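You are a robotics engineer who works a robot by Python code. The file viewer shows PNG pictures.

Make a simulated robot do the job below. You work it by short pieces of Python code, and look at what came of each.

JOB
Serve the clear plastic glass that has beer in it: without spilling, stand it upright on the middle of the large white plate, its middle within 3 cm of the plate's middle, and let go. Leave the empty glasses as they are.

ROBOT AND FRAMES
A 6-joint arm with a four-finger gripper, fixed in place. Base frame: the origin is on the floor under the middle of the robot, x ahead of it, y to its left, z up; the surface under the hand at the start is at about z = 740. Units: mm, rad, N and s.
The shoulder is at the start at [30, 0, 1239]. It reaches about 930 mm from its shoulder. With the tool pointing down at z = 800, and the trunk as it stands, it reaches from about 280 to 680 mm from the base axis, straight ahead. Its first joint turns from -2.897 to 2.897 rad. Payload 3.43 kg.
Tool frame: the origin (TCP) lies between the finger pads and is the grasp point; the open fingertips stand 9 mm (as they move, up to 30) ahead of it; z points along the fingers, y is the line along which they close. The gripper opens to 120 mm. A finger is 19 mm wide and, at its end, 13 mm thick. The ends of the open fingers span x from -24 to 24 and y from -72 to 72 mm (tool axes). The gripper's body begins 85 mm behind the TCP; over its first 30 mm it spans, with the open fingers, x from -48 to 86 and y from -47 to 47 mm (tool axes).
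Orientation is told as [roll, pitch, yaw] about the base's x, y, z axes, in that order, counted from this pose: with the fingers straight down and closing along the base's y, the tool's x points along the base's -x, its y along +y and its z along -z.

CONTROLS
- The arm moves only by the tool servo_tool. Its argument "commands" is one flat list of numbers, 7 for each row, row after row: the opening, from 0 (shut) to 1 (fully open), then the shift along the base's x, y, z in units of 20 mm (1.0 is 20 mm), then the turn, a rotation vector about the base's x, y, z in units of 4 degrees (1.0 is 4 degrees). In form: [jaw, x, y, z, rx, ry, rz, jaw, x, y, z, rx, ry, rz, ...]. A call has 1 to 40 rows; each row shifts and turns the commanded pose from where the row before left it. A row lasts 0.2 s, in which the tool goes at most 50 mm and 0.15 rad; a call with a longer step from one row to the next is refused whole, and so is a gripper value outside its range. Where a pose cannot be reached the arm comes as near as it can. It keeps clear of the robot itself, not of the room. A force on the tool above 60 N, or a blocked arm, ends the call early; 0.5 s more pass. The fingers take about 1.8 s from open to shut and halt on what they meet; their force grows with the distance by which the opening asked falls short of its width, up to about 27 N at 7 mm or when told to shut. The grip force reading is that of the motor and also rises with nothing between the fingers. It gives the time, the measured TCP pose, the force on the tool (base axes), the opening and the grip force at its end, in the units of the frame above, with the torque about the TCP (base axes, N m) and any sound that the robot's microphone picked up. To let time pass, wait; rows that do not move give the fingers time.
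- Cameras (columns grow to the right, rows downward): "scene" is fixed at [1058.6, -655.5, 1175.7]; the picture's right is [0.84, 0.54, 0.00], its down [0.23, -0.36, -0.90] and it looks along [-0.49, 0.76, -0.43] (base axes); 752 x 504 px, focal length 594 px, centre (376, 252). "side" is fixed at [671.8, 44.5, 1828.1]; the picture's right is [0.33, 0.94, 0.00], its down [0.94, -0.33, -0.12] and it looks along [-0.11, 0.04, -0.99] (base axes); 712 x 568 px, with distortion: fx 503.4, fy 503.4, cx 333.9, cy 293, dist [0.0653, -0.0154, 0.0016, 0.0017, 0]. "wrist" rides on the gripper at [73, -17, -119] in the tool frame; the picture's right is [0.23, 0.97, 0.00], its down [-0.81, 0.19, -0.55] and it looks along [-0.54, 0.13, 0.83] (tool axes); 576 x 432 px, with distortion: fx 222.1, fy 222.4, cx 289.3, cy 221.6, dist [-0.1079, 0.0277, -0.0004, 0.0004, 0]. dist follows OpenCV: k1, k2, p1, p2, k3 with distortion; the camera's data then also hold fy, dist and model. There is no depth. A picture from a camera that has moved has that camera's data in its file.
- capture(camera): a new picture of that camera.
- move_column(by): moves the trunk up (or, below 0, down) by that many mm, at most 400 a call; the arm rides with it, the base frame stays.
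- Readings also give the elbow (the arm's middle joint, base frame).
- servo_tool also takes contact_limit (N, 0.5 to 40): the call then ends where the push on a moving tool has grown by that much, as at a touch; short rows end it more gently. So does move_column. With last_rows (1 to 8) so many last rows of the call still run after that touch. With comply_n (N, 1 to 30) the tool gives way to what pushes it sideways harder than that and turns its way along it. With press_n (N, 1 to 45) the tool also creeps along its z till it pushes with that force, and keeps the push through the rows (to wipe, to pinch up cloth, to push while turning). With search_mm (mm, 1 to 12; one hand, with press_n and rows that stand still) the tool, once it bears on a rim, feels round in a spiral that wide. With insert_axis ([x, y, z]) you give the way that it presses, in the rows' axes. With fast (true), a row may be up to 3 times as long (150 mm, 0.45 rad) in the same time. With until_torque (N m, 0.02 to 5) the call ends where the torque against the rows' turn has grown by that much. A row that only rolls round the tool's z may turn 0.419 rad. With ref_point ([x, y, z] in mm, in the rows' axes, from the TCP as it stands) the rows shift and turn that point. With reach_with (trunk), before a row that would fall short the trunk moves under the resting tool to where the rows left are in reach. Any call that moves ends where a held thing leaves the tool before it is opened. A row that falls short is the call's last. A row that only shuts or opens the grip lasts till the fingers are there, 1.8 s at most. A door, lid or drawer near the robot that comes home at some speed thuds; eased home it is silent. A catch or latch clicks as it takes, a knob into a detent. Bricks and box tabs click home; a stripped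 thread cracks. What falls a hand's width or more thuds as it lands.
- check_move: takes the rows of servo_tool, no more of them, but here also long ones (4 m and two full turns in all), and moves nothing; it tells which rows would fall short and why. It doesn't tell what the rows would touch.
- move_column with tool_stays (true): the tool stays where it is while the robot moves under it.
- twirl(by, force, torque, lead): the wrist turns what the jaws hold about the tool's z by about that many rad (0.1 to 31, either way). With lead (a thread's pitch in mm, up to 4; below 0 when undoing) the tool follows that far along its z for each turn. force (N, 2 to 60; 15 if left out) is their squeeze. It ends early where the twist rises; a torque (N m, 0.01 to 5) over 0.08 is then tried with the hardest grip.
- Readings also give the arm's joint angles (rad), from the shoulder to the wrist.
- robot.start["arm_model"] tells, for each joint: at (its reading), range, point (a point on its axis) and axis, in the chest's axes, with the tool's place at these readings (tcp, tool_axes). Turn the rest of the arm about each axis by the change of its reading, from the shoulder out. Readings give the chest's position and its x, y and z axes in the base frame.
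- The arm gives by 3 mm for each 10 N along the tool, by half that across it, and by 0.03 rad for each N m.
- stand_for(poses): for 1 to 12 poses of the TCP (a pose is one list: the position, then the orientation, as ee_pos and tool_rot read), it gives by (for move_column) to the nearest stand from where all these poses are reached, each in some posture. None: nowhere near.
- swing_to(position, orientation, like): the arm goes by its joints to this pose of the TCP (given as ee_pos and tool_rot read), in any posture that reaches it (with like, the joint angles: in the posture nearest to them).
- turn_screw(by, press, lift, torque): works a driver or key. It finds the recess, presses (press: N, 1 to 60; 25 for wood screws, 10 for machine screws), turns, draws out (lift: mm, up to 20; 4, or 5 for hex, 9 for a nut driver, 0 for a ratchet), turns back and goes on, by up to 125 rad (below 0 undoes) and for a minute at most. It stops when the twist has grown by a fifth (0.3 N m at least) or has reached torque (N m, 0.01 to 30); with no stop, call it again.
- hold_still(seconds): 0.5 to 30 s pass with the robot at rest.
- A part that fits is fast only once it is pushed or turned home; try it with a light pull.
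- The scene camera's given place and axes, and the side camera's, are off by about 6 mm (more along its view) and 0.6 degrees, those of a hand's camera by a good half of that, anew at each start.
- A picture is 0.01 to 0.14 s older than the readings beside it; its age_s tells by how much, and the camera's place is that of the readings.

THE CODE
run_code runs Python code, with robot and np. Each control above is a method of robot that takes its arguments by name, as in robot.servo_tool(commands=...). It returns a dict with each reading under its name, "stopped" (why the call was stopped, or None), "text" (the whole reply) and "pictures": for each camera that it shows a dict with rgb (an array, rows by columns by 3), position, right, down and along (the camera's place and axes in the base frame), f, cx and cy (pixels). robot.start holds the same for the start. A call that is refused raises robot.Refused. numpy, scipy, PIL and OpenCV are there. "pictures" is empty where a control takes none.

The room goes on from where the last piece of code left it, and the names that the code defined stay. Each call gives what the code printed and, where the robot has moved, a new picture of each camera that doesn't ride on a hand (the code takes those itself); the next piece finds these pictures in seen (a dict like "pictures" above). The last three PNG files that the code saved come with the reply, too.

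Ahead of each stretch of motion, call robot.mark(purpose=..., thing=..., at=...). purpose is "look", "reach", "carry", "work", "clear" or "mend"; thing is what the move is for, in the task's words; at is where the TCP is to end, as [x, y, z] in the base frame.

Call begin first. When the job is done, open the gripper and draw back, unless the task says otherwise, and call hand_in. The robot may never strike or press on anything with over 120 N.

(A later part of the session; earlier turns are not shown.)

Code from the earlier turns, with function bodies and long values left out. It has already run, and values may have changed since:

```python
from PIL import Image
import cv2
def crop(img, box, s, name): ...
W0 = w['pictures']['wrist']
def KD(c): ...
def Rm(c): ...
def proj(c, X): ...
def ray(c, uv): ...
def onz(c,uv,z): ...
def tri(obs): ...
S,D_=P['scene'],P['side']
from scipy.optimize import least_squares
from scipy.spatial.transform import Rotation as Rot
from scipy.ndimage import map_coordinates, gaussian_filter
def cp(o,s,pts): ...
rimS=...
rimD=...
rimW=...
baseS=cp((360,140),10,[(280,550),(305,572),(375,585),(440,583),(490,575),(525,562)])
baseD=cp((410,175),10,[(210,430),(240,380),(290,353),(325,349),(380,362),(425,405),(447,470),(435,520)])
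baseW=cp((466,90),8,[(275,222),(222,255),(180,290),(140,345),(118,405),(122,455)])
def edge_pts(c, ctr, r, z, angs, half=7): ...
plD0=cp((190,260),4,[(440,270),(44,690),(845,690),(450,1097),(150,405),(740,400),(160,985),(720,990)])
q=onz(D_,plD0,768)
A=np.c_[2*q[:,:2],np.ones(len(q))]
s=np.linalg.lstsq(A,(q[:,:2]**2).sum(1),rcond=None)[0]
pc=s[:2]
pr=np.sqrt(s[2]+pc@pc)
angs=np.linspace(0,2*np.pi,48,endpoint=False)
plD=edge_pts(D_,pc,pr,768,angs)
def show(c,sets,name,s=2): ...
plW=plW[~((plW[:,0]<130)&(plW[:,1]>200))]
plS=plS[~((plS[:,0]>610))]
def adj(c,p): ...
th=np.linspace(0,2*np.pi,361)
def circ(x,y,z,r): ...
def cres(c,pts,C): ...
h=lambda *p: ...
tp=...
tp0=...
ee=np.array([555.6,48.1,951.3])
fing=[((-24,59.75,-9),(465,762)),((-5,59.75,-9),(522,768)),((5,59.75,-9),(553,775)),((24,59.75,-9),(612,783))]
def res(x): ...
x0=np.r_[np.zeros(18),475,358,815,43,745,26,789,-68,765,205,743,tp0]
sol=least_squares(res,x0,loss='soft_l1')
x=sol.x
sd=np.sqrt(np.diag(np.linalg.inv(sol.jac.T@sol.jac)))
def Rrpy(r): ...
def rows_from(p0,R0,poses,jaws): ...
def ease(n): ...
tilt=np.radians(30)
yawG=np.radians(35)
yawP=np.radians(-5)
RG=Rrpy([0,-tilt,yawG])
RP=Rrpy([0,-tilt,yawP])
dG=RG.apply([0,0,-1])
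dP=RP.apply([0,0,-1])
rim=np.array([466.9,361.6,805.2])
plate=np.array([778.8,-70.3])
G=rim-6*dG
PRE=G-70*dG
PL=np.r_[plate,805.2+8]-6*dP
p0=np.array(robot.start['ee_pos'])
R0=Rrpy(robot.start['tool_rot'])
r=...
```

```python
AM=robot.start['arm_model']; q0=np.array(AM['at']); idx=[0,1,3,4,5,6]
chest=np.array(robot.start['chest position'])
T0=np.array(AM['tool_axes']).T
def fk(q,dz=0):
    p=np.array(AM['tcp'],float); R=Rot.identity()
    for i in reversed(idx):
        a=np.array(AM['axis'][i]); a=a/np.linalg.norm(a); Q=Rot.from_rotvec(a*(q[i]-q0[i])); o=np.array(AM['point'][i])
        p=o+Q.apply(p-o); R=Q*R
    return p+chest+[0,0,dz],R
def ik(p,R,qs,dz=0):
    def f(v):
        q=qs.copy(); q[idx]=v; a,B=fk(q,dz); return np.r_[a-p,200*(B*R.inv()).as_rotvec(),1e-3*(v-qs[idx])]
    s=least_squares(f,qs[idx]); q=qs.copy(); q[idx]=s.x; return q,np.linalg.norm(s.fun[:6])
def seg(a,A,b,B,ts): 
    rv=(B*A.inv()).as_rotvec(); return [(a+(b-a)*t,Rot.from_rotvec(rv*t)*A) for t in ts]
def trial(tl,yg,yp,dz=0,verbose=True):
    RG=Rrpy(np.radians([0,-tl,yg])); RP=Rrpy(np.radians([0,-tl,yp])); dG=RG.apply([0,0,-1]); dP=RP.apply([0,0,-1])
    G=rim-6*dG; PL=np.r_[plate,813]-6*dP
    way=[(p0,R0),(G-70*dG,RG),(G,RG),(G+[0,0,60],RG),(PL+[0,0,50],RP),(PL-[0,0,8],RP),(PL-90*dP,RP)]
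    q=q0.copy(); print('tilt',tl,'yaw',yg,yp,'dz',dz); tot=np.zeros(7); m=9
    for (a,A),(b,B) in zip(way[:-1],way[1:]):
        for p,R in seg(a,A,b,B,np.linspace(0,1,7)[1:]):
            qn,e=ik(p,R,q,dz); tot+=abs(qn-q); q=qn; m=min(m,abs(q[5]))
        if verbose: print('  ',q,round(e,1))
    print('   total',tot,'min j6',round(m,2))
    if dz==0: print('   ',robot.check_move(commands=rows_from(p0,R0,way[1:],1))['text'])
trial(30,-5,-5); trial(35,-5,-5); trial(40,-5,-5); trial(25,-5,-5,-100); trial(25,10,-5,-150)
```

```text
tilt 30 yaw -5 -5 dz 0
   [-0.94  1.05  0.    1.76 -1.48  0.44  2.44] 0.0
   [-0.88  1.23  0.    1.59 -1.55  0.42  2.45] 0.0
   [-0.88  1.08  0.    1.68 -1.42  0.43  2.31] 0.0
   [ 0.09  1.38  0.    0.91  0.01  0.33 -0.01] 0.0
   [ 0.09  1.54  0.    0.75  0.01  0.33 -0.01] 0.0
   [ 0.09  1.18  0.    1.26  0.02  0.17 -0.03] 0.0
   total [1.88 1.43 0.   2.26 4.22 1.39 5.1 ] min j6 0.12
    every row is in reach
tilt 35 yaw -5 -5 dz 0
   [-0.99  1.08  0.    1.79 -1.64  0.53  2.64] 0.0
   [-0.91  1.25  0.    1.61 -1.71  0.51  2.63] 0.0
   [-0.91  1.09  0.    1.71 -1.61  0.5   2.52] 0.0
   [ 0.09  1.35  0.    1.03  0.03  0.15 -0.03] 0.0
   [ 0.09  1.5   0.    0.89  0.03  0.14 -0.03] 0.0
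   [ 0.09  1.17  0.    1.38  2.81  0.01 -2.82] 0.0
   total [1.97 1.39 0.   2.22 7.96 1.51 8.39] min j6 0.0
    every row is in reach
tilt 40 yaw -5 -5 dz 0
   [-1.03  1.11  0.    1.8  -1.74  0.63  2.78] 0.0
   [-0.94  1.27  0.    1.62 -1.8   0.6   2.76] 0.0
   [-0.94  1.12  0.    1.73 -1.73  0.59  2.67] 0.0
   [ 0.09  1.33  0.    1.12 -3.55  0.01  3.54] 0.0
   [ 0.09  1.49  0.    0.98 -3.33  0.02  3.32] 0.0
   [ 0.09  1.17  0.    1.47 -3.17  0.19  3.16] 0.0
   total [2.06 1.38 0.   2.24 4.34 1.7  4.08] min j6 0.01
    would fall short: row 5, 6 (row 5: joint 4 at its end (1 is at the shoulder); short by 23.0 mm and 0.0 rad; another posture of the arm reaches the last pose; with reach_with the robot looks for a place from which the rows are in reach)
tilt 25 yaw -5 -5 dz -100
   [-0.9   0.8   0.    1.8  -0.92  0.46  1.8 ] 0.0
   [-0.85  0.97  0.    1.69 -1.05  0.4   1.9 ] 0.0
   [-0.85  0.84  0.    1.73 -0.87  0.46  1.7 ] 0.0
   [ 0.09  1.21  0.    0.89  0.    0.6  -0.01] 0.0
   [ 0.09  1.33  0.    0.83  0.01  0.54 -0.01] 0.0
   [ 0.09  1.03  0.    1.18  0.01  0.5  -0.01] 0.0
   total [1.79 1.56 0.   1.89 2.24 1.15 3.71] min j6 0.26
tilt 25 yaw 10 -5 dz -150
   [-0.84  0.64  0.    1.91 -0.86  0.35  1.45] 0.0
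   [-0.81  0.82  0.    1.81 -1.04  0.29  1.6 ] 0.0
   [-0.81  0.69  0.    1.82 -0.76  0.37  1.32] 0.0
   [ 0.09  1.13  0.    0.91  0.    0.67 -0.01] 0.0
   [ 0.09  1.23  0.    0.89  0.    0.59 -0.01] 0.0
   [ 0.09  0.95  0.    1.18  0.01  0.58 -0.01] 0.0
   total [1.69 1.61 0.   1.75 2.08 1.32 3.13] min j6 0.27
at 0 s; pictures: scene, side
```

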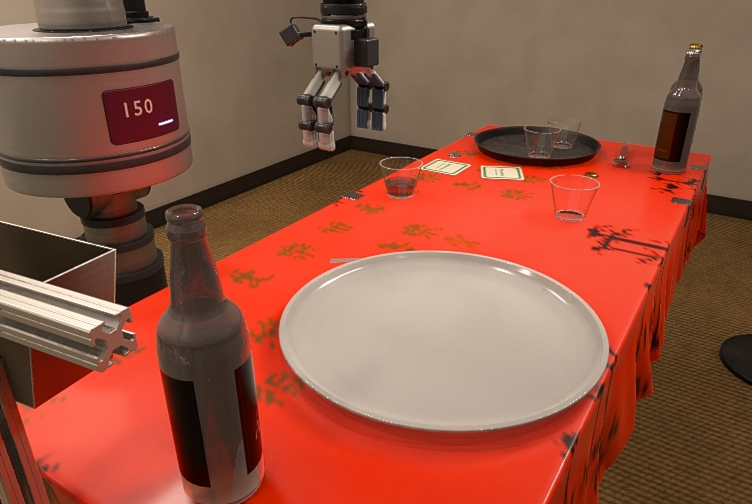

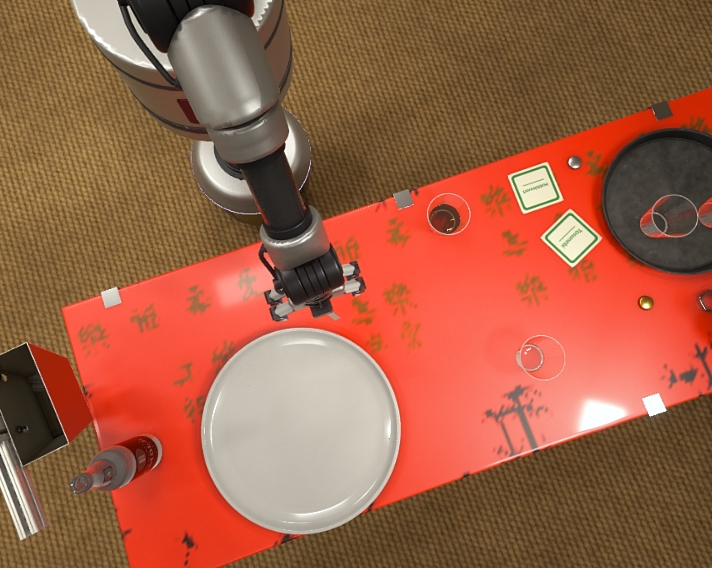

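```python
def carry_eval(tl,yg,yp,dz,bow=0):
    RG=Rrpy(np.radians([0,-tl,yg])); RP=Rrpy(np.radians([0,-tl,yp])); dG=RG.apply([0,0,-1]); dP=RP.apply([0,0,-1])
    G=rim-6*dG; PL=np.r_[plate,813]-6*dP
    q=q0.copy()
    for p,R in seg(p0+[0,0,dz],R0,G-70*dG,RG,np.linspace(0,1,7)[1:])+[(G,RG),(G+[0,0,60],RG)]: q,e=ik(p,R,q,dz)
    Q=[q]; ts=np.linspace(0,1,21)[1:]
    for t,(p,R) in zip(ts,seg(G+[0,0,60],RG,PL+[0,0,50],RP,ts)):
        q,e=ik(p+bow*np.sin(np.pi*t)*np.array([.81,.58,0]),R,q,dz); Q.append(q)
    Q=np.array(Q); qe,e=ik(PL-[0,0,8],RP,q,dz)
    print(tl,yg,yp,dz,bow,'min j6 %.2f'%Q[:,5].min(),'max step',abs(np.diff(Q,axis=0)).max(0),'start',Q[0],'elbow end %.2f'%qe[3],round(e,1))
for a in [(30,-5,-5,0),(27,-5,-5,0),(27,-5,-5,0,40),(25,-5,-5,0),(25,-5,-5,-80),(23,-5,-5,-80),(23,0,0,-80),(22,-5,-5,-100),(22,0,0,-100)]: carry_eval(*a)
```

```text
30 -5 -5 0 0 min j6 0.10 max step [0.06 0.06 0.   0.13 0.44 0.08 0.47] start [-0.88  1.08  0.    1.68 -1.42  0.43  2.31] elbow end 0.75 0.0
27 -5 -5 0 0 min j6 0.14 max step [0.06 0.06 0.   0.15 0.28 0.08 0.32] start [-0.86  1.07  0.    1.66 -1.28  0.39  2.14] elbow end 0.64 0.0
27 -5 -5 0 40 min j6 0.21 max step [0.06 0.05 0.   0.11 0.13 0.06 0.18] start [-0.86  1.07  0.    1.66 -1.28  0.39  2.14] elbow end 0.64 0.0
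25 -5 -5 0 0 min j6 0.16 max step [0.05 0.07 0.   0.16 0.2  0.09 0.25] start [-0.85  1.07  0.    1.65 -1.16  0.38  2.02] elbow end 0.54 0.0
25 -5 -5 -80 0 min j6 0.23 max step [0.05 0.06 0.   0.14 0.12 0.08 0.16] start [-0.85  0.88  0.    1.72 -0.93  0.44  1.77] elbow end 0.80 0.0
23 -5 -5 -80 0 min j6 0.27 max step [0.05 0.07 0.   0.15 0.09 0.08 0.13] start [-0.83  0.88  0.    1.7  -0.82  0.44  1.65] elbow end 0.72 0.0
23 0 0 -80 0 min j6 0.23 max step [0.05 0.07 0.   0.16 0.1  0.09 0.15] start [-0.82  0.87  0.    1.73 -0.85  0.39  1.59] elbow end 0.71 0.0
22 -5 -5 -100 0 min j6 0.32 max step [0.05 0.07 0.   0.16 0.07 0.08 0.11] start [-0.83  0.84  0.    1.7  -0.72  0.47  1.54] elbow end 0.71 0.0
22 0 0 -100 0 min j6 0.28 max step [0.05 0.08 0.   0.16 0.08 0.09 0.12] start [-0.82  0.83  0.    1.72 -0.73  0.42  1.47] elbow end 0.71 0.0
at 0 s; pictures: none, as the robot has not moved
```

```python
tilt=np.radians(23); yaw=np.radians(-5)
RG=Rrpy([0,-tilt,yaw]); dG=RG.apply([0,0,-1])
G=rim-6*dG; PRE=G-65*dG
def brief(r): print({k:r[k] for k in('stopped','time_s','ee_pos','tool_rot','contact_force','torque','finger_gap','finger_force','joint angles','trunk travel left (down, up)') if k in r})
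robot.mark(purpose='reach',thing='the clear plastic glass with beer',at=[float(v) for v in G])
r=robot.move_column(by=-80); brief(r)
p=np.array(r['ee_pos']); R=Rrpy(r['tool_rot'])
cmd=rows_from(p,R,seg(p,R,PRE,RG,ease(13)),1)
c=robot.check_move(commands=cmd); print(c['text'])
if 'every row' in c['text']:
    r=robot.servo_tool(commands=cmd); brief(r); print(PRE)
    W1=robot.capture(camera='wrist')['pictures']['wrist']
    show(W1,[(proj(W1,circ(*rim,43.7)[::15]),(0,255,0)),(proj(W1,circ(rim[0],rim[1],739,27.7)[::20]),(0,0,255))],'a.png')
```

```text
{'stopped': None, 'time_s': 1.6, 'ee_pos': [555.8, 47.3, 873.1], 'tool_rot': [0.001, -0.001, 0.001], 'contact_force': [-0.1, -0.1, -0.7], 'torque': [-0.02, -0.04, -0.01], 'finger_gap': 119.5, 'finger_force': 0.0, 'joint angles': [-0.091, 0.883, 0.0, 1.593, 0.0, 0.667, 0.091], 'trunk travel left (down, up)': [-70.0, 370.0]}
every row is in reach
{'stopped': None, 'time_s': 4.7, 'ee_pos': [438.5, 363.2, 871.0], 'tool_rot': [-0.001, -0.401, -0.092], 'contact_force': [-0.7, 0.0, 0.6], 'torque': [-0.02, 0.0, -0.02], 'finger_gap': 119.5, 'finger_force': 0.1, 'joint angles': [-0.874, 0.853, 0.0, 1.766, -0.878, 0.429, 1.756], 'trunk travel left (down, up)': [-70.0, 370.0]}
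[439.26 364.02 870.56]
at 6 s; pictures: scene, side, a.png
```

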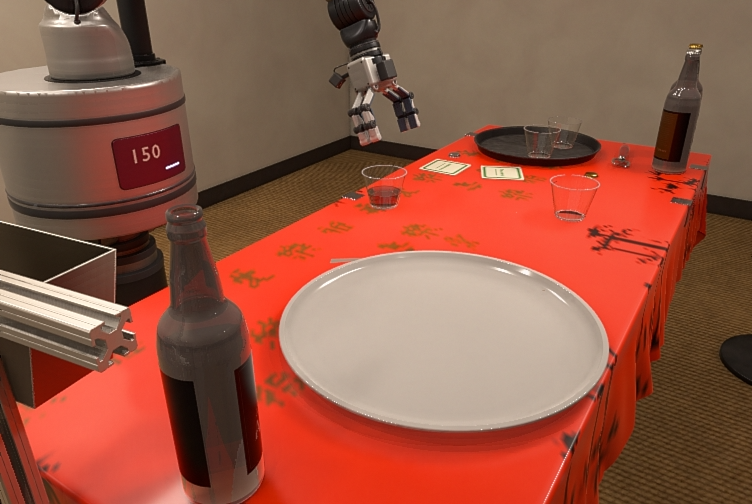

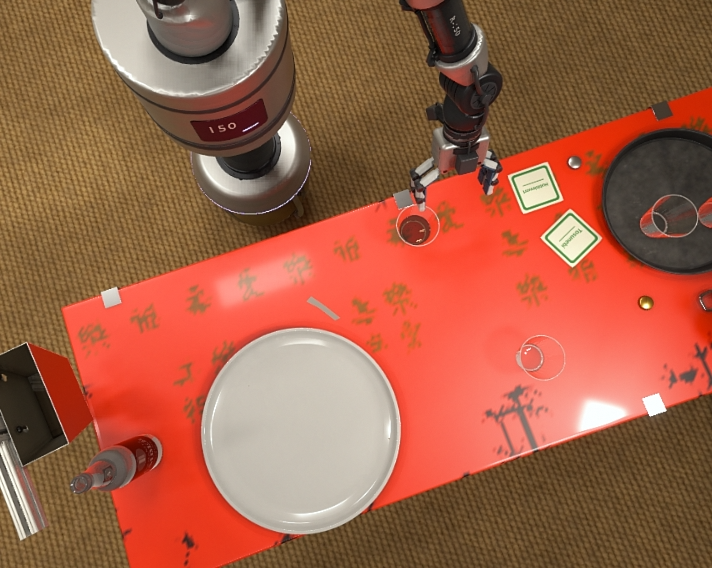

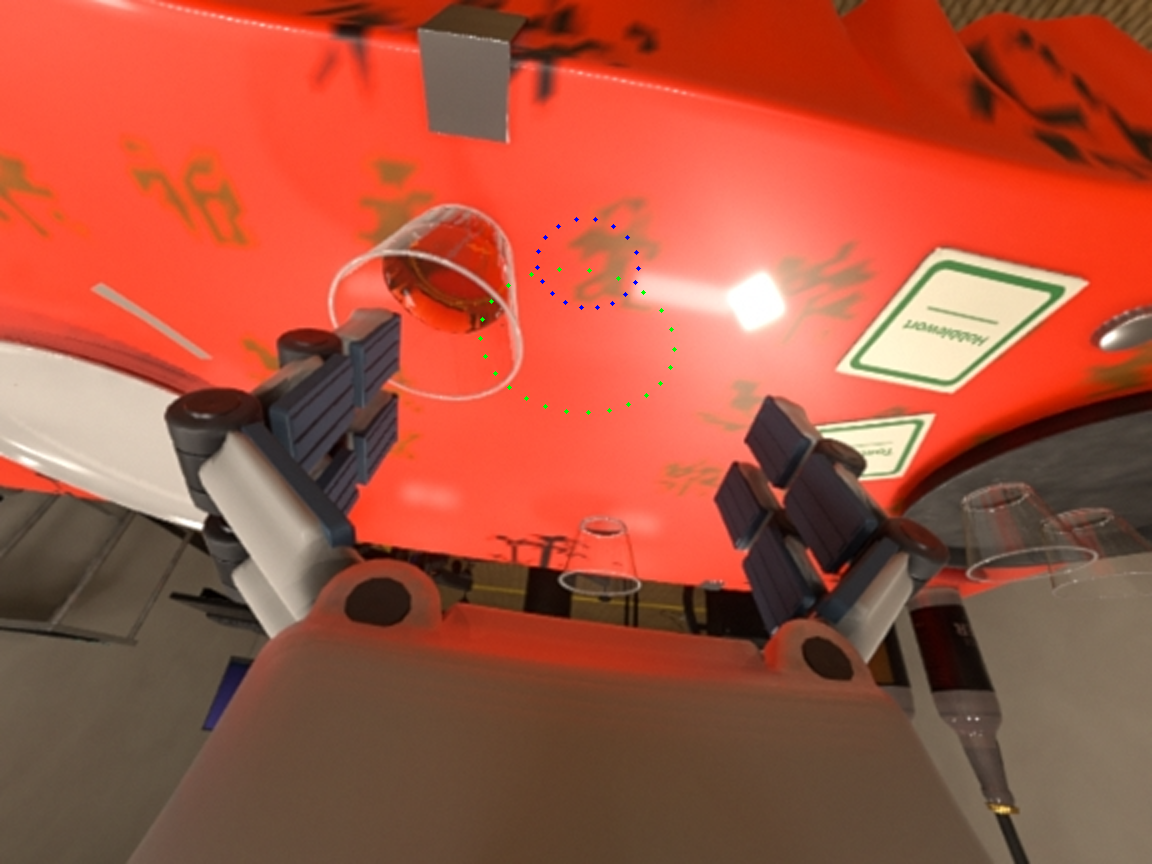

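```python
print(r['text'])
S1,D1=seen['scene'],seen['side']
W2=robot.capture(camera='wrist')['pictures']['wrist']
D2=robot.capture(camera='side')['pictures']['side']
S2=robot.capture(camera='scene')['pictures']['scene']
crop(W2['rgb'],(150,90,280,210),8,'a.png')
a=Image.fromarray(S2['rgb']).crop((345,150,425,225)).resize((800,750),Image.BICUBIC)
b=Image.fromarray(D2['rgb']).crop((380,185,460,260)).resize((800,750),Image.BICUBIC)
im=Image.new('RGB',(1600,750)); im.paste(a,(0,0)); im.paste(b,(800,0)); im.save('b.png')
df=lambda A,B: np.clip(np.abs(A['rgb'].astype(int)-B['rgb'].astype(int))*3,0,255).astype(np.uint8)
im=Image.new('RGB',(712+576,568)); im.paste(Image.fromarray(df(D2,D_)),(0,0)); im.paste(Image.fromarray(df(W2,W1)),(712,0)); im.save('c.png')
```

```text
time_s: 4.7
ee_pos: [438.5, 363.2, 871.0]
tool_rot: [-0.001, -0.401, -0.092]
contact_force: [-0.7, 0.0, 0.6]
torque: [-0.02, 0.0, -0.02]
finger_gap: 119.5
finger_force: 0.1
joint angles: [-0.874, 0.853, 0.0, 1.766, -0.878, 0.429, 1.756]
elbow: [218.0, 223.8, 1364.2]
joints allow a turn about the tool's z of: [1.222, -4.712]
trunk travel left (down, up): [-70.0, 370.0]
chest position: [0.5, 0.7, 1158.3]
chest axes: [[1.0, 0.0001, 0.0001], [-0.0001, 1.0, 0.0002], [-0.0001, -0.0002, 1.0]]
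at 6 s; pictures: a.png, b.png, c.png
```

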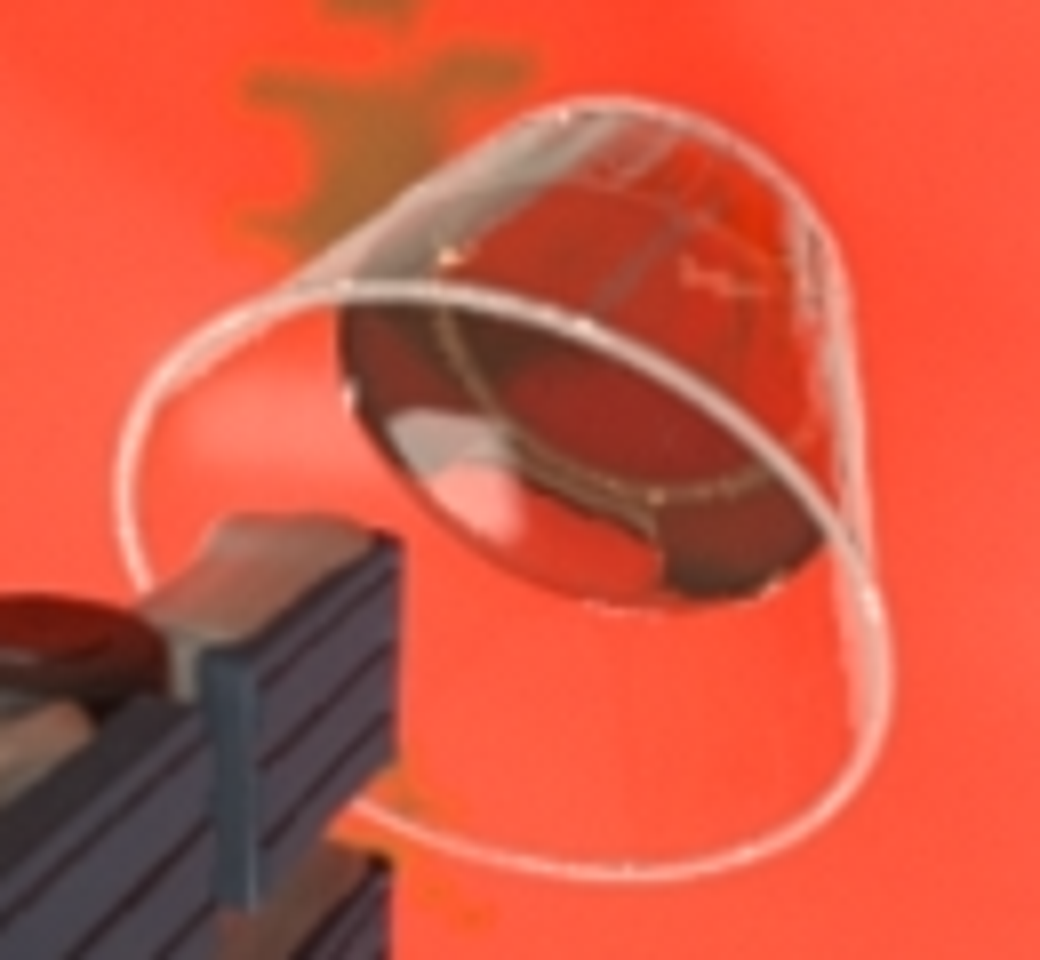

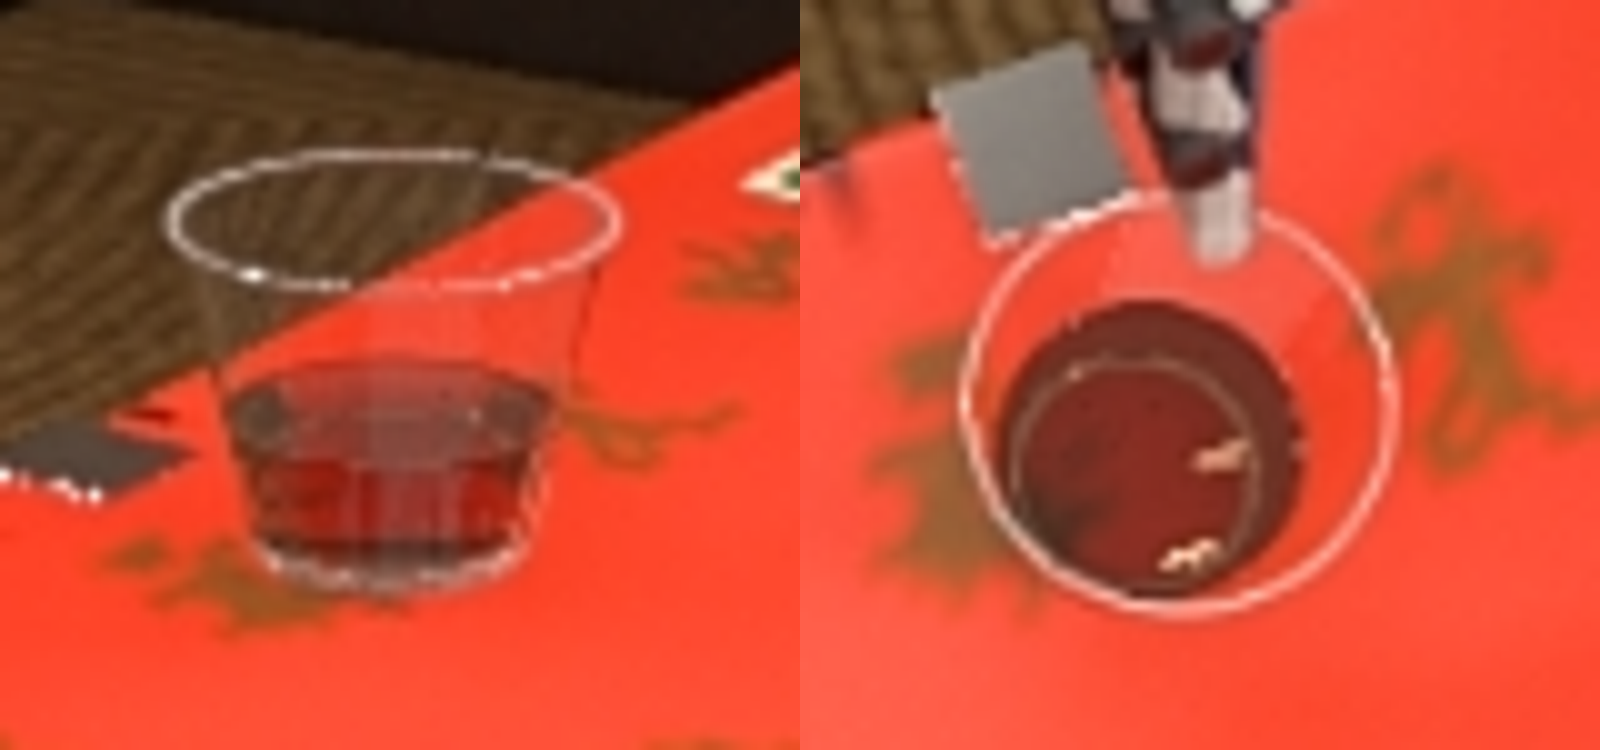

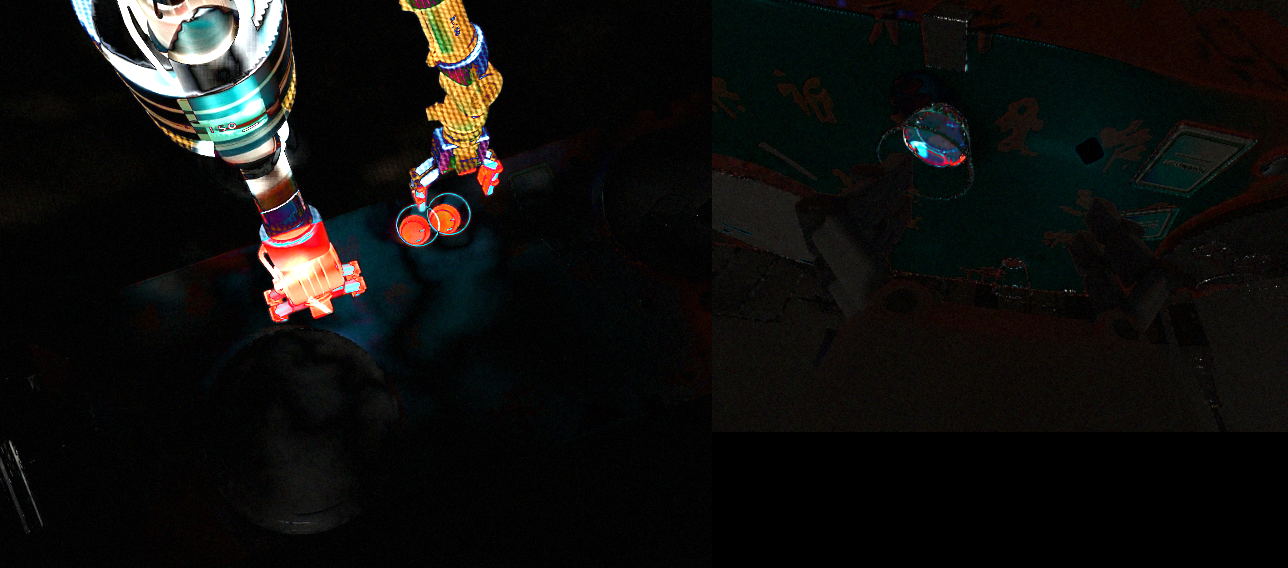

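```python
rimW2=cp((150,90),8,[(143,590),(124,500),(135,430),(170,372),(235,322),(345,289),(420,291),(500,302),(585,326),(680,378),(760,443),(830,520),(873,608),(883,680),(860,760),(810,820),(745,855),(630,875),(530,867),(440,843),(370,812)])
baseW2=cp((150,90),8,[(563,113),(610,103),(670,113),(730,143),(785,192),(820,245),(770,468),(720,487),(657,495),(590,485),(480,400),(445,330)])
rimS2=cp((345,150),10,[(171,222),(200,187),(280,163),(380,154),(460,158),(540,173),(600,197),(617,222),(590,255),(530,275),(490,284),(420,289),(320,286),(253,274),(195,251)])
rimD2=cp((380,185),10,[(165,405),(185,315),(240,240),(340,203),(490,228),(560,295),(594,400),(575,490),(510,570),(440,603),(380,610),(300,595),(230,548),(182,480)])
baseD2=cp((380,185),10,[(215,470),(230,415),(275,373),(340,360),(410,385),(452,450),(455,510)])
baseS2=cp((345,150),10,[(262,552),(290,572),(340,580),(400,583),(470,574),(510,555)])
w2tp={8:h(429,130),9:h(508,142),4:h(200,358),5:h(212,357),6:h(92,289),7:h(100,283),10:h(837,370)}
Rt0=Rrpy(robot.start['tool_rot']); Rt2=Rrpy(r['tool_rot'])
def adjW(c,p,Rt):
    Q=Rt*Rt0.inv(); return adj(c,np.r_[Q.apply(p[:3]),Q.apply(p[3:6])])
n1=len(x0)
def res2(y):
    x=y[:n1]; cx2,cy2=y[n1:n1+2]; e=y[n1+2:]
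    cs=[adj(S,x[0:6]),adj(D_,x[6:12]),adj(adjW(W2,x[12:18],Rt2),e)]
    cx,cy,zr,rr,zb,rb,px,py,pz,pr,zt=x[18:29]
    out=[res(x),e[:3]/.7,e[3:]/.12]
    for c,a,b in zip(cs,(rimS2,rimD2,rimW2),(baseS2,baseD2,baseW2)):
        out+=[cres(c,a,circ(cx2,cy2,zr,rr))/.6,cres(c,b,circ(cx2,cy2,zb,rb))/1.2]
    for i,uv in w2tp.items(): out.append((proj(cs[2],[x[29+2*i],x[30+2*i],zt+1])[0]-uv)/1.)
    return np.concatenate(out)
sol2=least_squares(res2,np.r_[x,475,292,np.zeros(6)],loss='soft_l1'); y=sol2.x
sd=np.sqrt(np.diag(np.linalg.inv(sol2.jac.T@sol2.jac)))
print(y[:18].reshape(3,6)); print(y[18:29]); print(sd[18:29]); print(y[n1:],sd[n1:n1+2]); print(np.sqrt((sol2.fun**2).mean())); print(sol2.fun[-14:])
Sa,Da=adj(S,y[0:6]),adj(D_,y[6:12]); wm=y[12:18]
rim=np.array([y[n1],y[n1+1],y[20]]); rr=y[21]; zb=y[22]; rb=y[23]; plate=y[24:26]
Wc=adjW(W2,wm,Rt2)
# open pad corners as a check on the hand camera
pads=np.array([(sx,sy*59.75,9) for sx in(24,5,-5,-24) for sy in(-1,1)])
TR=np.diag([-1,1,-1.])
show(Wc,[(proj(Wc,circ(*rim,rr)[::15]),(0,255,0)),(proj(Wc,circ(rim[0],rim[1],zb,rb)[::20]),(0,0,255)),(proj(Wc,np.array(r['ee_pos'])+Rt2.apply(pads@TR)),(255,255,0))],'a.png')
```

```text
[[-0.78 -0.88 -7.06 -0.29 -0.    0.03]
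 [-0.09 -1.09 -3.42 -0.02  0.55 -0.02]
 [-1.45 -0.43  3.27  0.34  0.11 -0.04]]
[466.38 361.5  806.4   43.7  741.87  28.73 777.42 -69.75 764.13 203.35 737.76]
[1.61 2.03 1.29 0.16 1.49 0.45 1.52 1.7  1.46 0.67 1.43]
[467.95 293.63  -0.18   0.02  -0.25  -0.     0.11   0.1 ] [1.54 1.84]
0.4716389832650542
[-0.3  -0.08 -0.5   0.13  0.55  0.39  0.07  0.73 -0.53  0.4   0.37  0.4  -0.13 -0.15]
at 6 s; pictures: a.png
```

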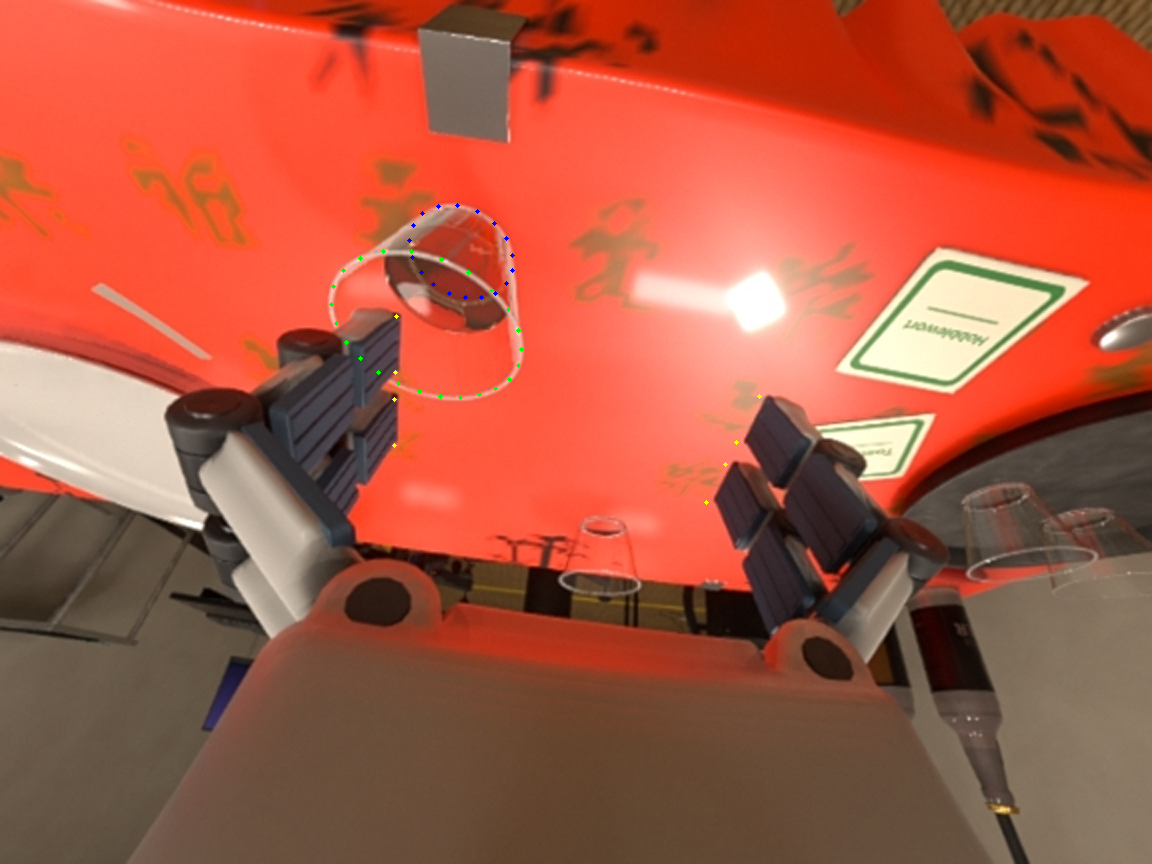

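```python
a=Image.fromarray(W2['rgb']).crop((150,145,220,255)).resize((630,990),Image.BICUBIC)
b=Image.fromarray(W2['rgb']).crop((345,185,415,295)).resize((630,990),Image.BICUBIC)
im=Image.new('RGB',(1260,990)); im.paste(a,(0,0)); im.paste(b,(630,0))
im=im.point(lambda v:int(255*(v/255)**.7)); im.save('a.png')
```

```text
at 6 s; pictures: a.png
```

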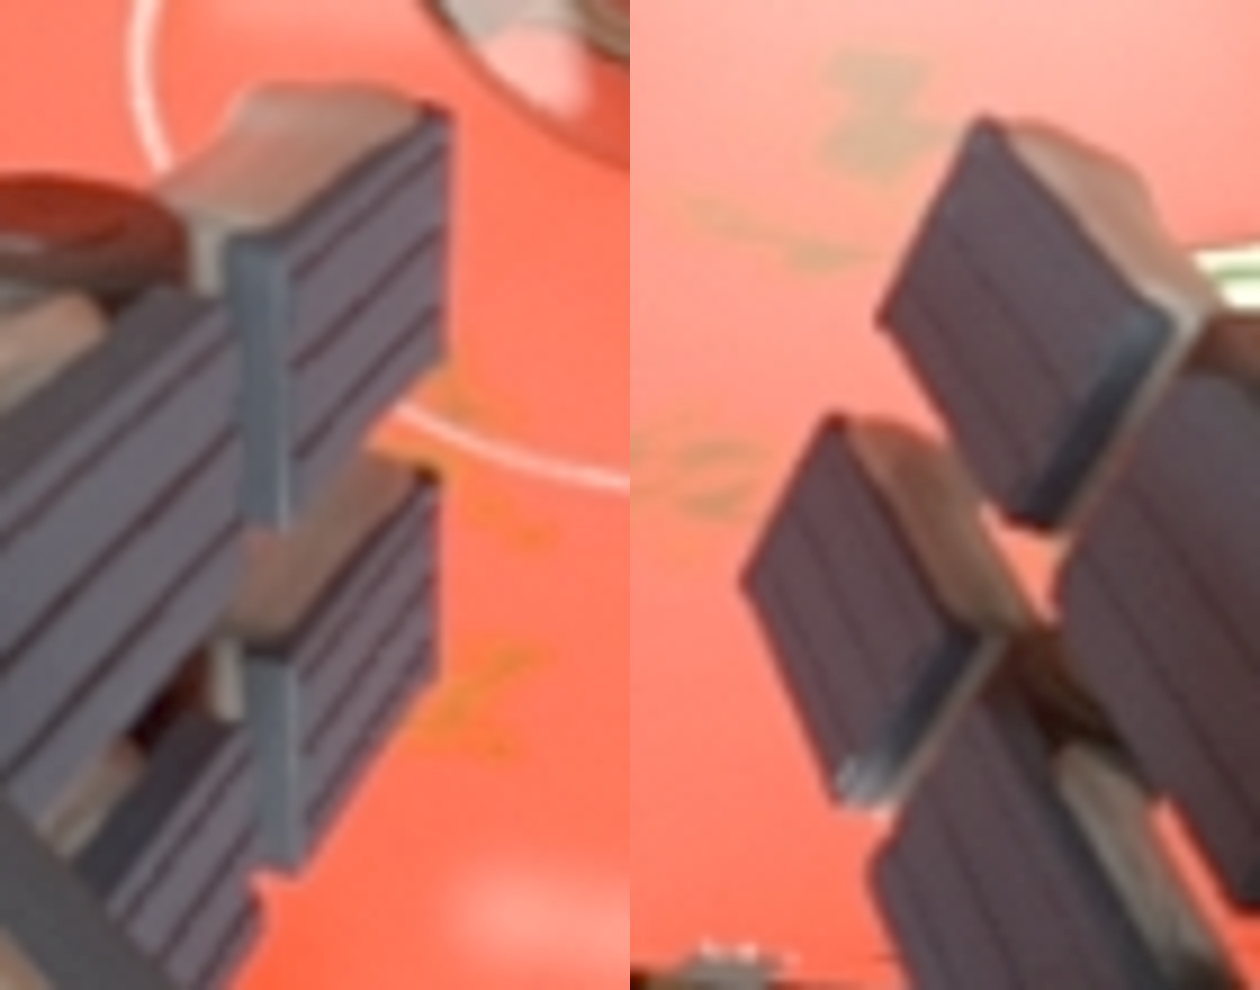

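```python
padL=cp((150,145),9,[(453,115),(446,360),(440,480),(438,678)])
padR=cp((345,185),9,[(975-630,118),(875-630,322),(826-630,418),(738-630,582)])
ee2=np.array(r['ee_pos'])
def res3(z):
    y=z[:-4]; xo,xi,g,tz=z[-4:]
    c=adjW(W2,y[12:18],Rt2)
    out=[res2(y),[(xo-24)/.7,(xi-5)/.7,(g-59.75)/.7,(tz-8.5)/1.]]
    for sy,pp in((-1,padL),(1,padR)):
        X=np.array([(sx,sy*g,tz) for sx in(xo,xi,-xi,-xo)])
        out.append(((proj(c,ee2+Rt2.apply(X@TR))-pp)/.7).ravel())
    return np.concatenate(out)
sol3=least_squares(res3,np.r_[y,24,5,59.75,9],loss='soft_l1'); z=sol3.x; y=z[:-4]
print(y[:18].reshape(3,6)); print(y[18:29]); print(y[n1:],z[-4:]); print(np.sqrt((sol3.fun**2).mean())); print(sol3.fun[-16:])
Sa,Da=adj(S,y[0:6]),adj(D_,y[6:12]); wm=y[12:18]
rim=np.array([y[n1],y[n1+1],y[20]]); rr=y[21]; zb=y[22]; rb=y[23]; plate=y[24:26]
Wc=adjW(W2,wm,Rt2)
# distal pad length
for uv,sy in ((cp((150,145),9,[(288,255)])[0],-1),(cp((345,185),9,[(1130-630,315)])[0],1)):
    o=TR@Rt2.inv().apply(Wc['position']-ee2); d=TR@Rt2.inv().apply(ray(Wc,uv)[0]); print(o+d*(sy*59.75-o[1])/d[1])
```

```text
[[ 0.1  -1.39 -6.83 -0.28 -0.01  0.06]
 [ 0.31 -2.12 -3.95 -0.05  0.51  0.02]
 [ 0.01 -2.32  3.5   0.36  0.13  0.01]]
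[467.51 359.42 806.99  43.67 742.5   28.7  778.44 -71.13 764.82 203.11 738.41]
[469.09 291.68  -0.09  -0.05  -0.39  -0.01   0.11   0.1 ] [23.22  4.9  60.24  8.52]
0.4716681125973741
[-0.25  0.03 -0.23  0.08  0.34 -0.1   0.23  0.47  0.24  0.12 -0.06 -0.51 -0.29 -0.23 -0.18  0.26]
[ 24.56 -59.75 -20.07]
[ 23.74  59.75 -19.4 ]
at 6 s; pictures: none, as the robot has not moved
```

```python
G=rim-5*dG; A=G-38*dG
def bez(P,ts):
    P=[np.array(p,float) for p in P]; out=[]
    for t in ts:
        Q=P
        while len(Q)>1: Q=[a+(b-a)*t for a,b in zip(Q[:-1],Q[1:])]
        out.append(Q[0])
    return out
robot.mark(purpose='reach',thing='the clear plastic glass with beer',at=[float(v) for v in G])
p=np.array(r['ee_pos']); R=Rrpy(r['tool_rot'])
pts=bez([p,G-63*dG,A],ease(6))
r=robot.servo_tool(commands=rows_from(p,R,[(q,RG) for q in pts],1)); brief(r); print(A)
def wshow(r,name,ctr=None,dzc=0):
    W=robot.capture(camera='wrist')['pictures']['wrist']; Wc=adjW(W,wm,Rrpy(r['tool_rot']))
    c=rim if ctr is None else ctr
    show(Wc,[(proj(Wc,circ(*c,rr)[::15]),(0,255,0)),(proj(Wc,circ(c[0],c[1],c[2]-(rim[2]-zb),rb)[::20]),(0,0,255))],name)
    return Wc
W3=wshow(r,'a.png')
```

```text
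{'stopped': None, 'time_s': 7.3, 'ee_pos': [450.6, 295.1, 845.8], 'tool_rot': [0.0, -0.401, -0.082], 'contact_force': [0.4, 1.1, -0.5], 'torque': [-0.02, -0.03, 0.03], 'finger_gap': 119.5, 'finger_force': 0.0, 'joint angles': [-0.749, 0.853, 0.0, 1.916, -1.265, 0.305, 2.042], 'trunk travel left (down, up)': [-70.0, 370.0]}
[452.35 293.15 846.57]
at 7 s; pictures: scene, side, a.png
```

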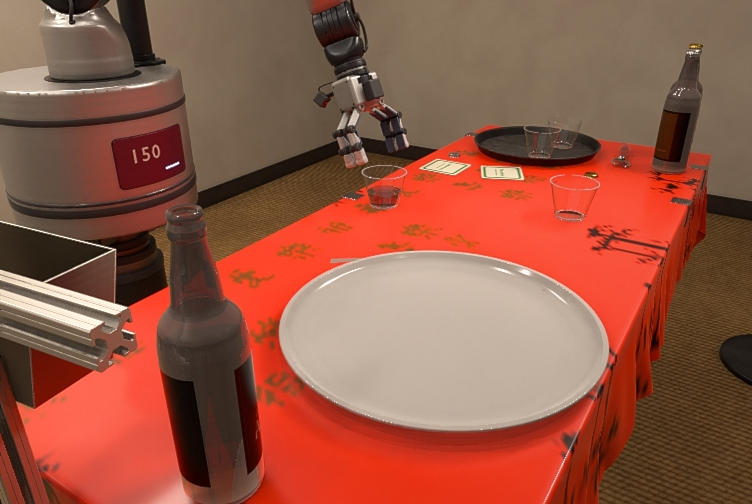

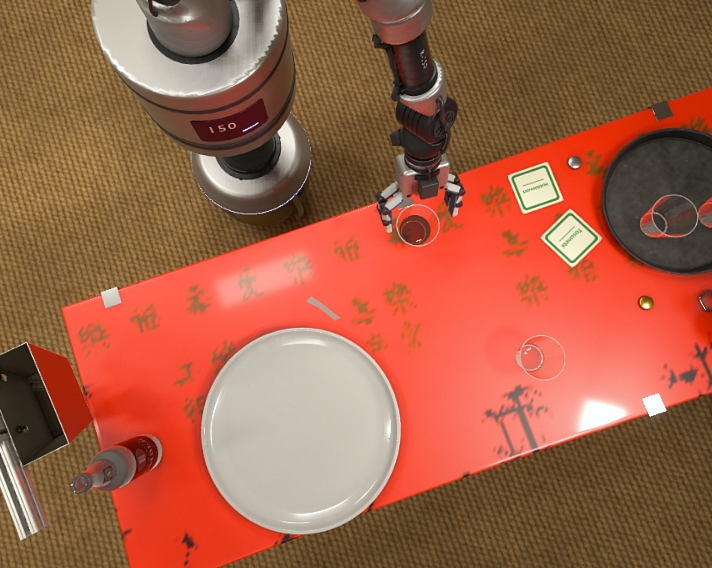

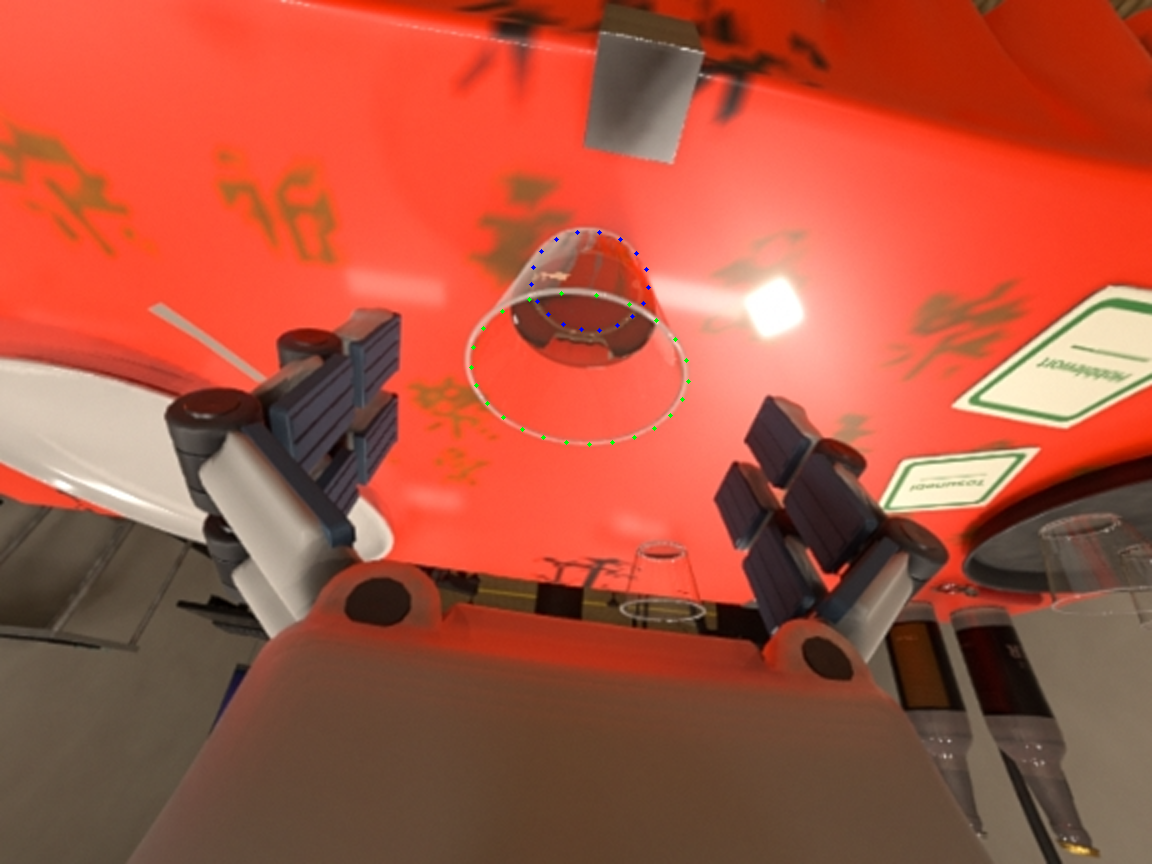

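```python
rim=rim+np.array([-0.8,-0.7,0]); G=rim-5*dG
p=np.array(r['ee_pos']); R=Rrpy(r['tool_rot'])
pts=bez([p,G],ease(5))
r=robot.servo_tool(commands=rows_from(p,RG,[(q,RG) for q in pts],[1,1,.94,.89,.84])); brief(r); print(G)
W4=wshow(r,'a.png')
S4=robot.capture(camera='scene')['pictures']['scene']; crop(S4['rgb'],(320,100,450,220),8,'b.png')
```

```text
{'stopped': None, 'time_s': 8.7, 'ee_pos': [469.8, 291.4, 810.3], 'tool_rot': [-0.002, -0.399, -0.082], 'contact_force': [-0.4, 0.5, 0.4], 'torque': [0.0, -0.02, 0.02], 'finger_gap': 100.6, 'finger_force': 0.1, 'joint angles': [-0.716, 0.953, 0.0, 1.841, -1.36, 0.29, 2.108], 'trunk travel left (down, up)': [-70.0, 370.0]}
[466.35 291.16 811.59]
at 9 s; pictures: scene, side, a.png, b.png
```

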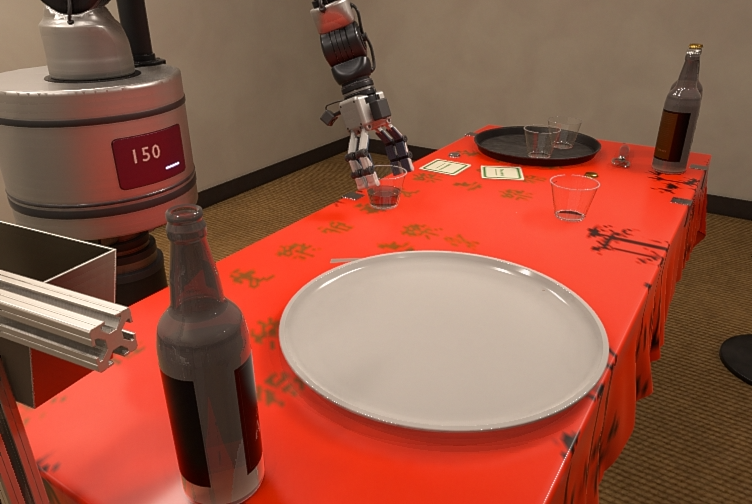

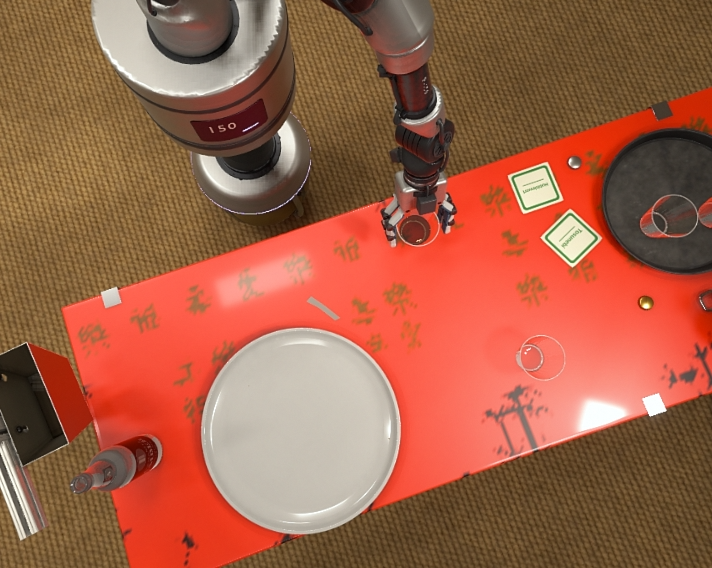

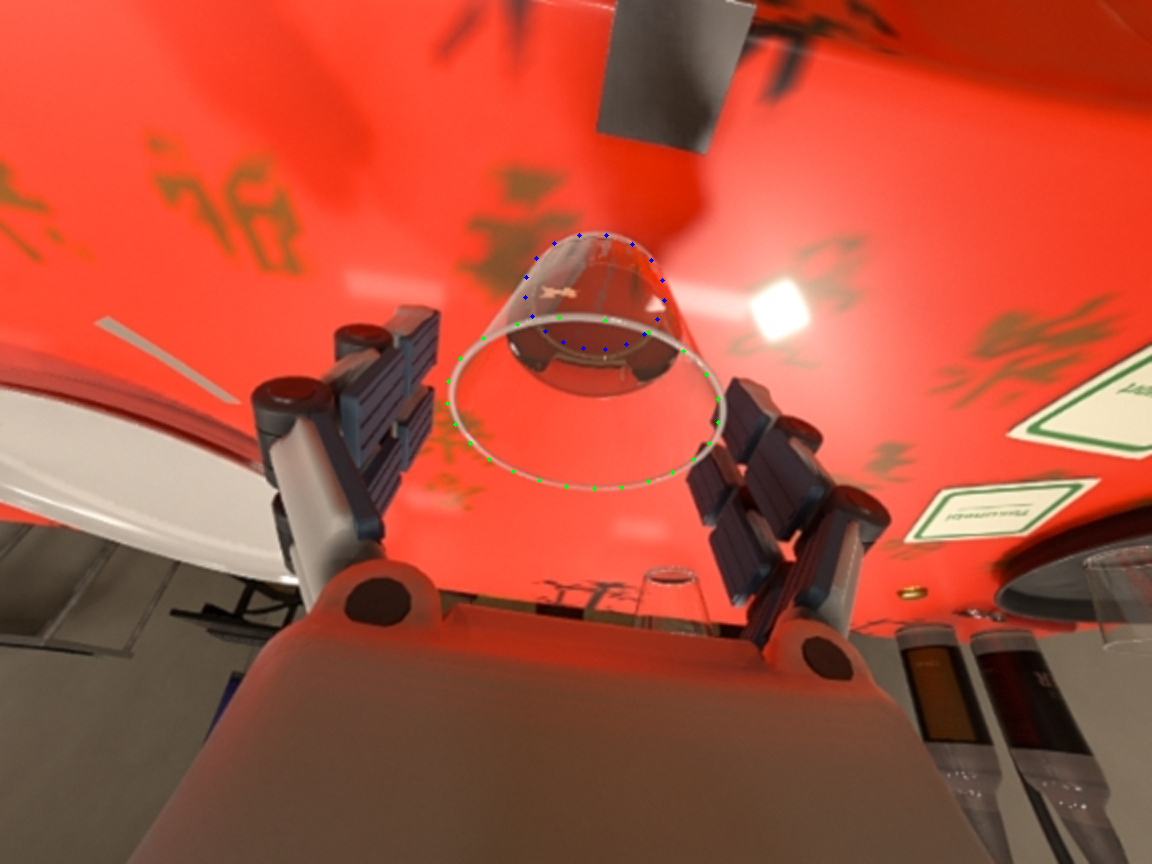

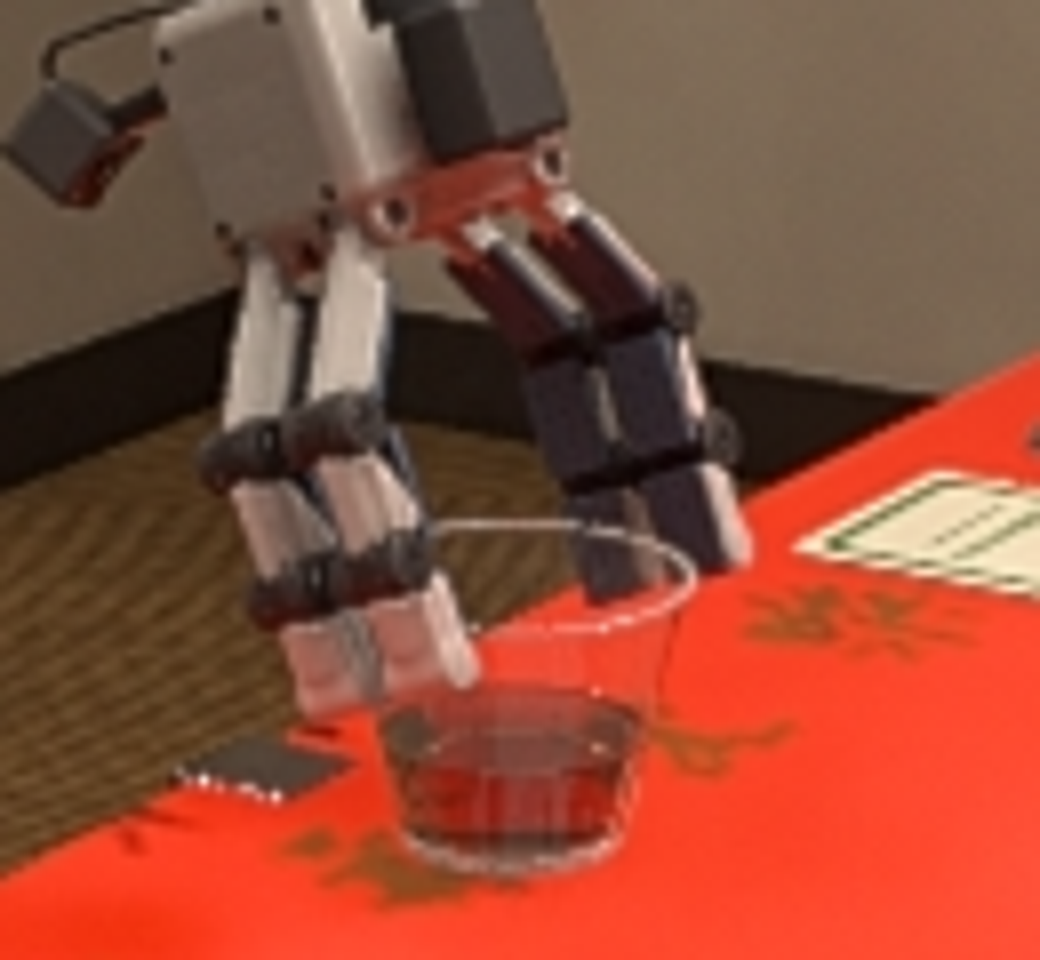

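```python
r=robot.servo_tool(commands=[.80,-.06,.01,0,0,0,0, .765,-.06,.01,0,0,0,0, .735,0,0,0,0,0,0, .708,0,0,0,0,0,0, .708,0,0,0,0,0,0]); brief(r)
W5=wshow(r,'a.png')
S5=robot.capture(camera='scene')['pictures']['scene']; crop(S5['rgb'],(320,100,450,220),8,'b.png')
```

```text
{'stopped': None, 'time_s': 10.3, 'ee_pos': [466.1, 289.7, 810.4], 'tool_rot': [-0.001, -0.4, -0.08], 'contact_force': [-0.9, 0.6, 1.1], 'torque': [-0.02, -0.01, 0.02], 'finger_gap': 84.5, 'finger_force': 19.7, 'joint angles': [-0.719, 0.948, 0.0, 1.85, -1.377, 0.29, 2.128], 'trunk travel left (down, up)': [-70.0, 370.0]}
at 10 s; pictures: scene, side, a.png, b.png
```

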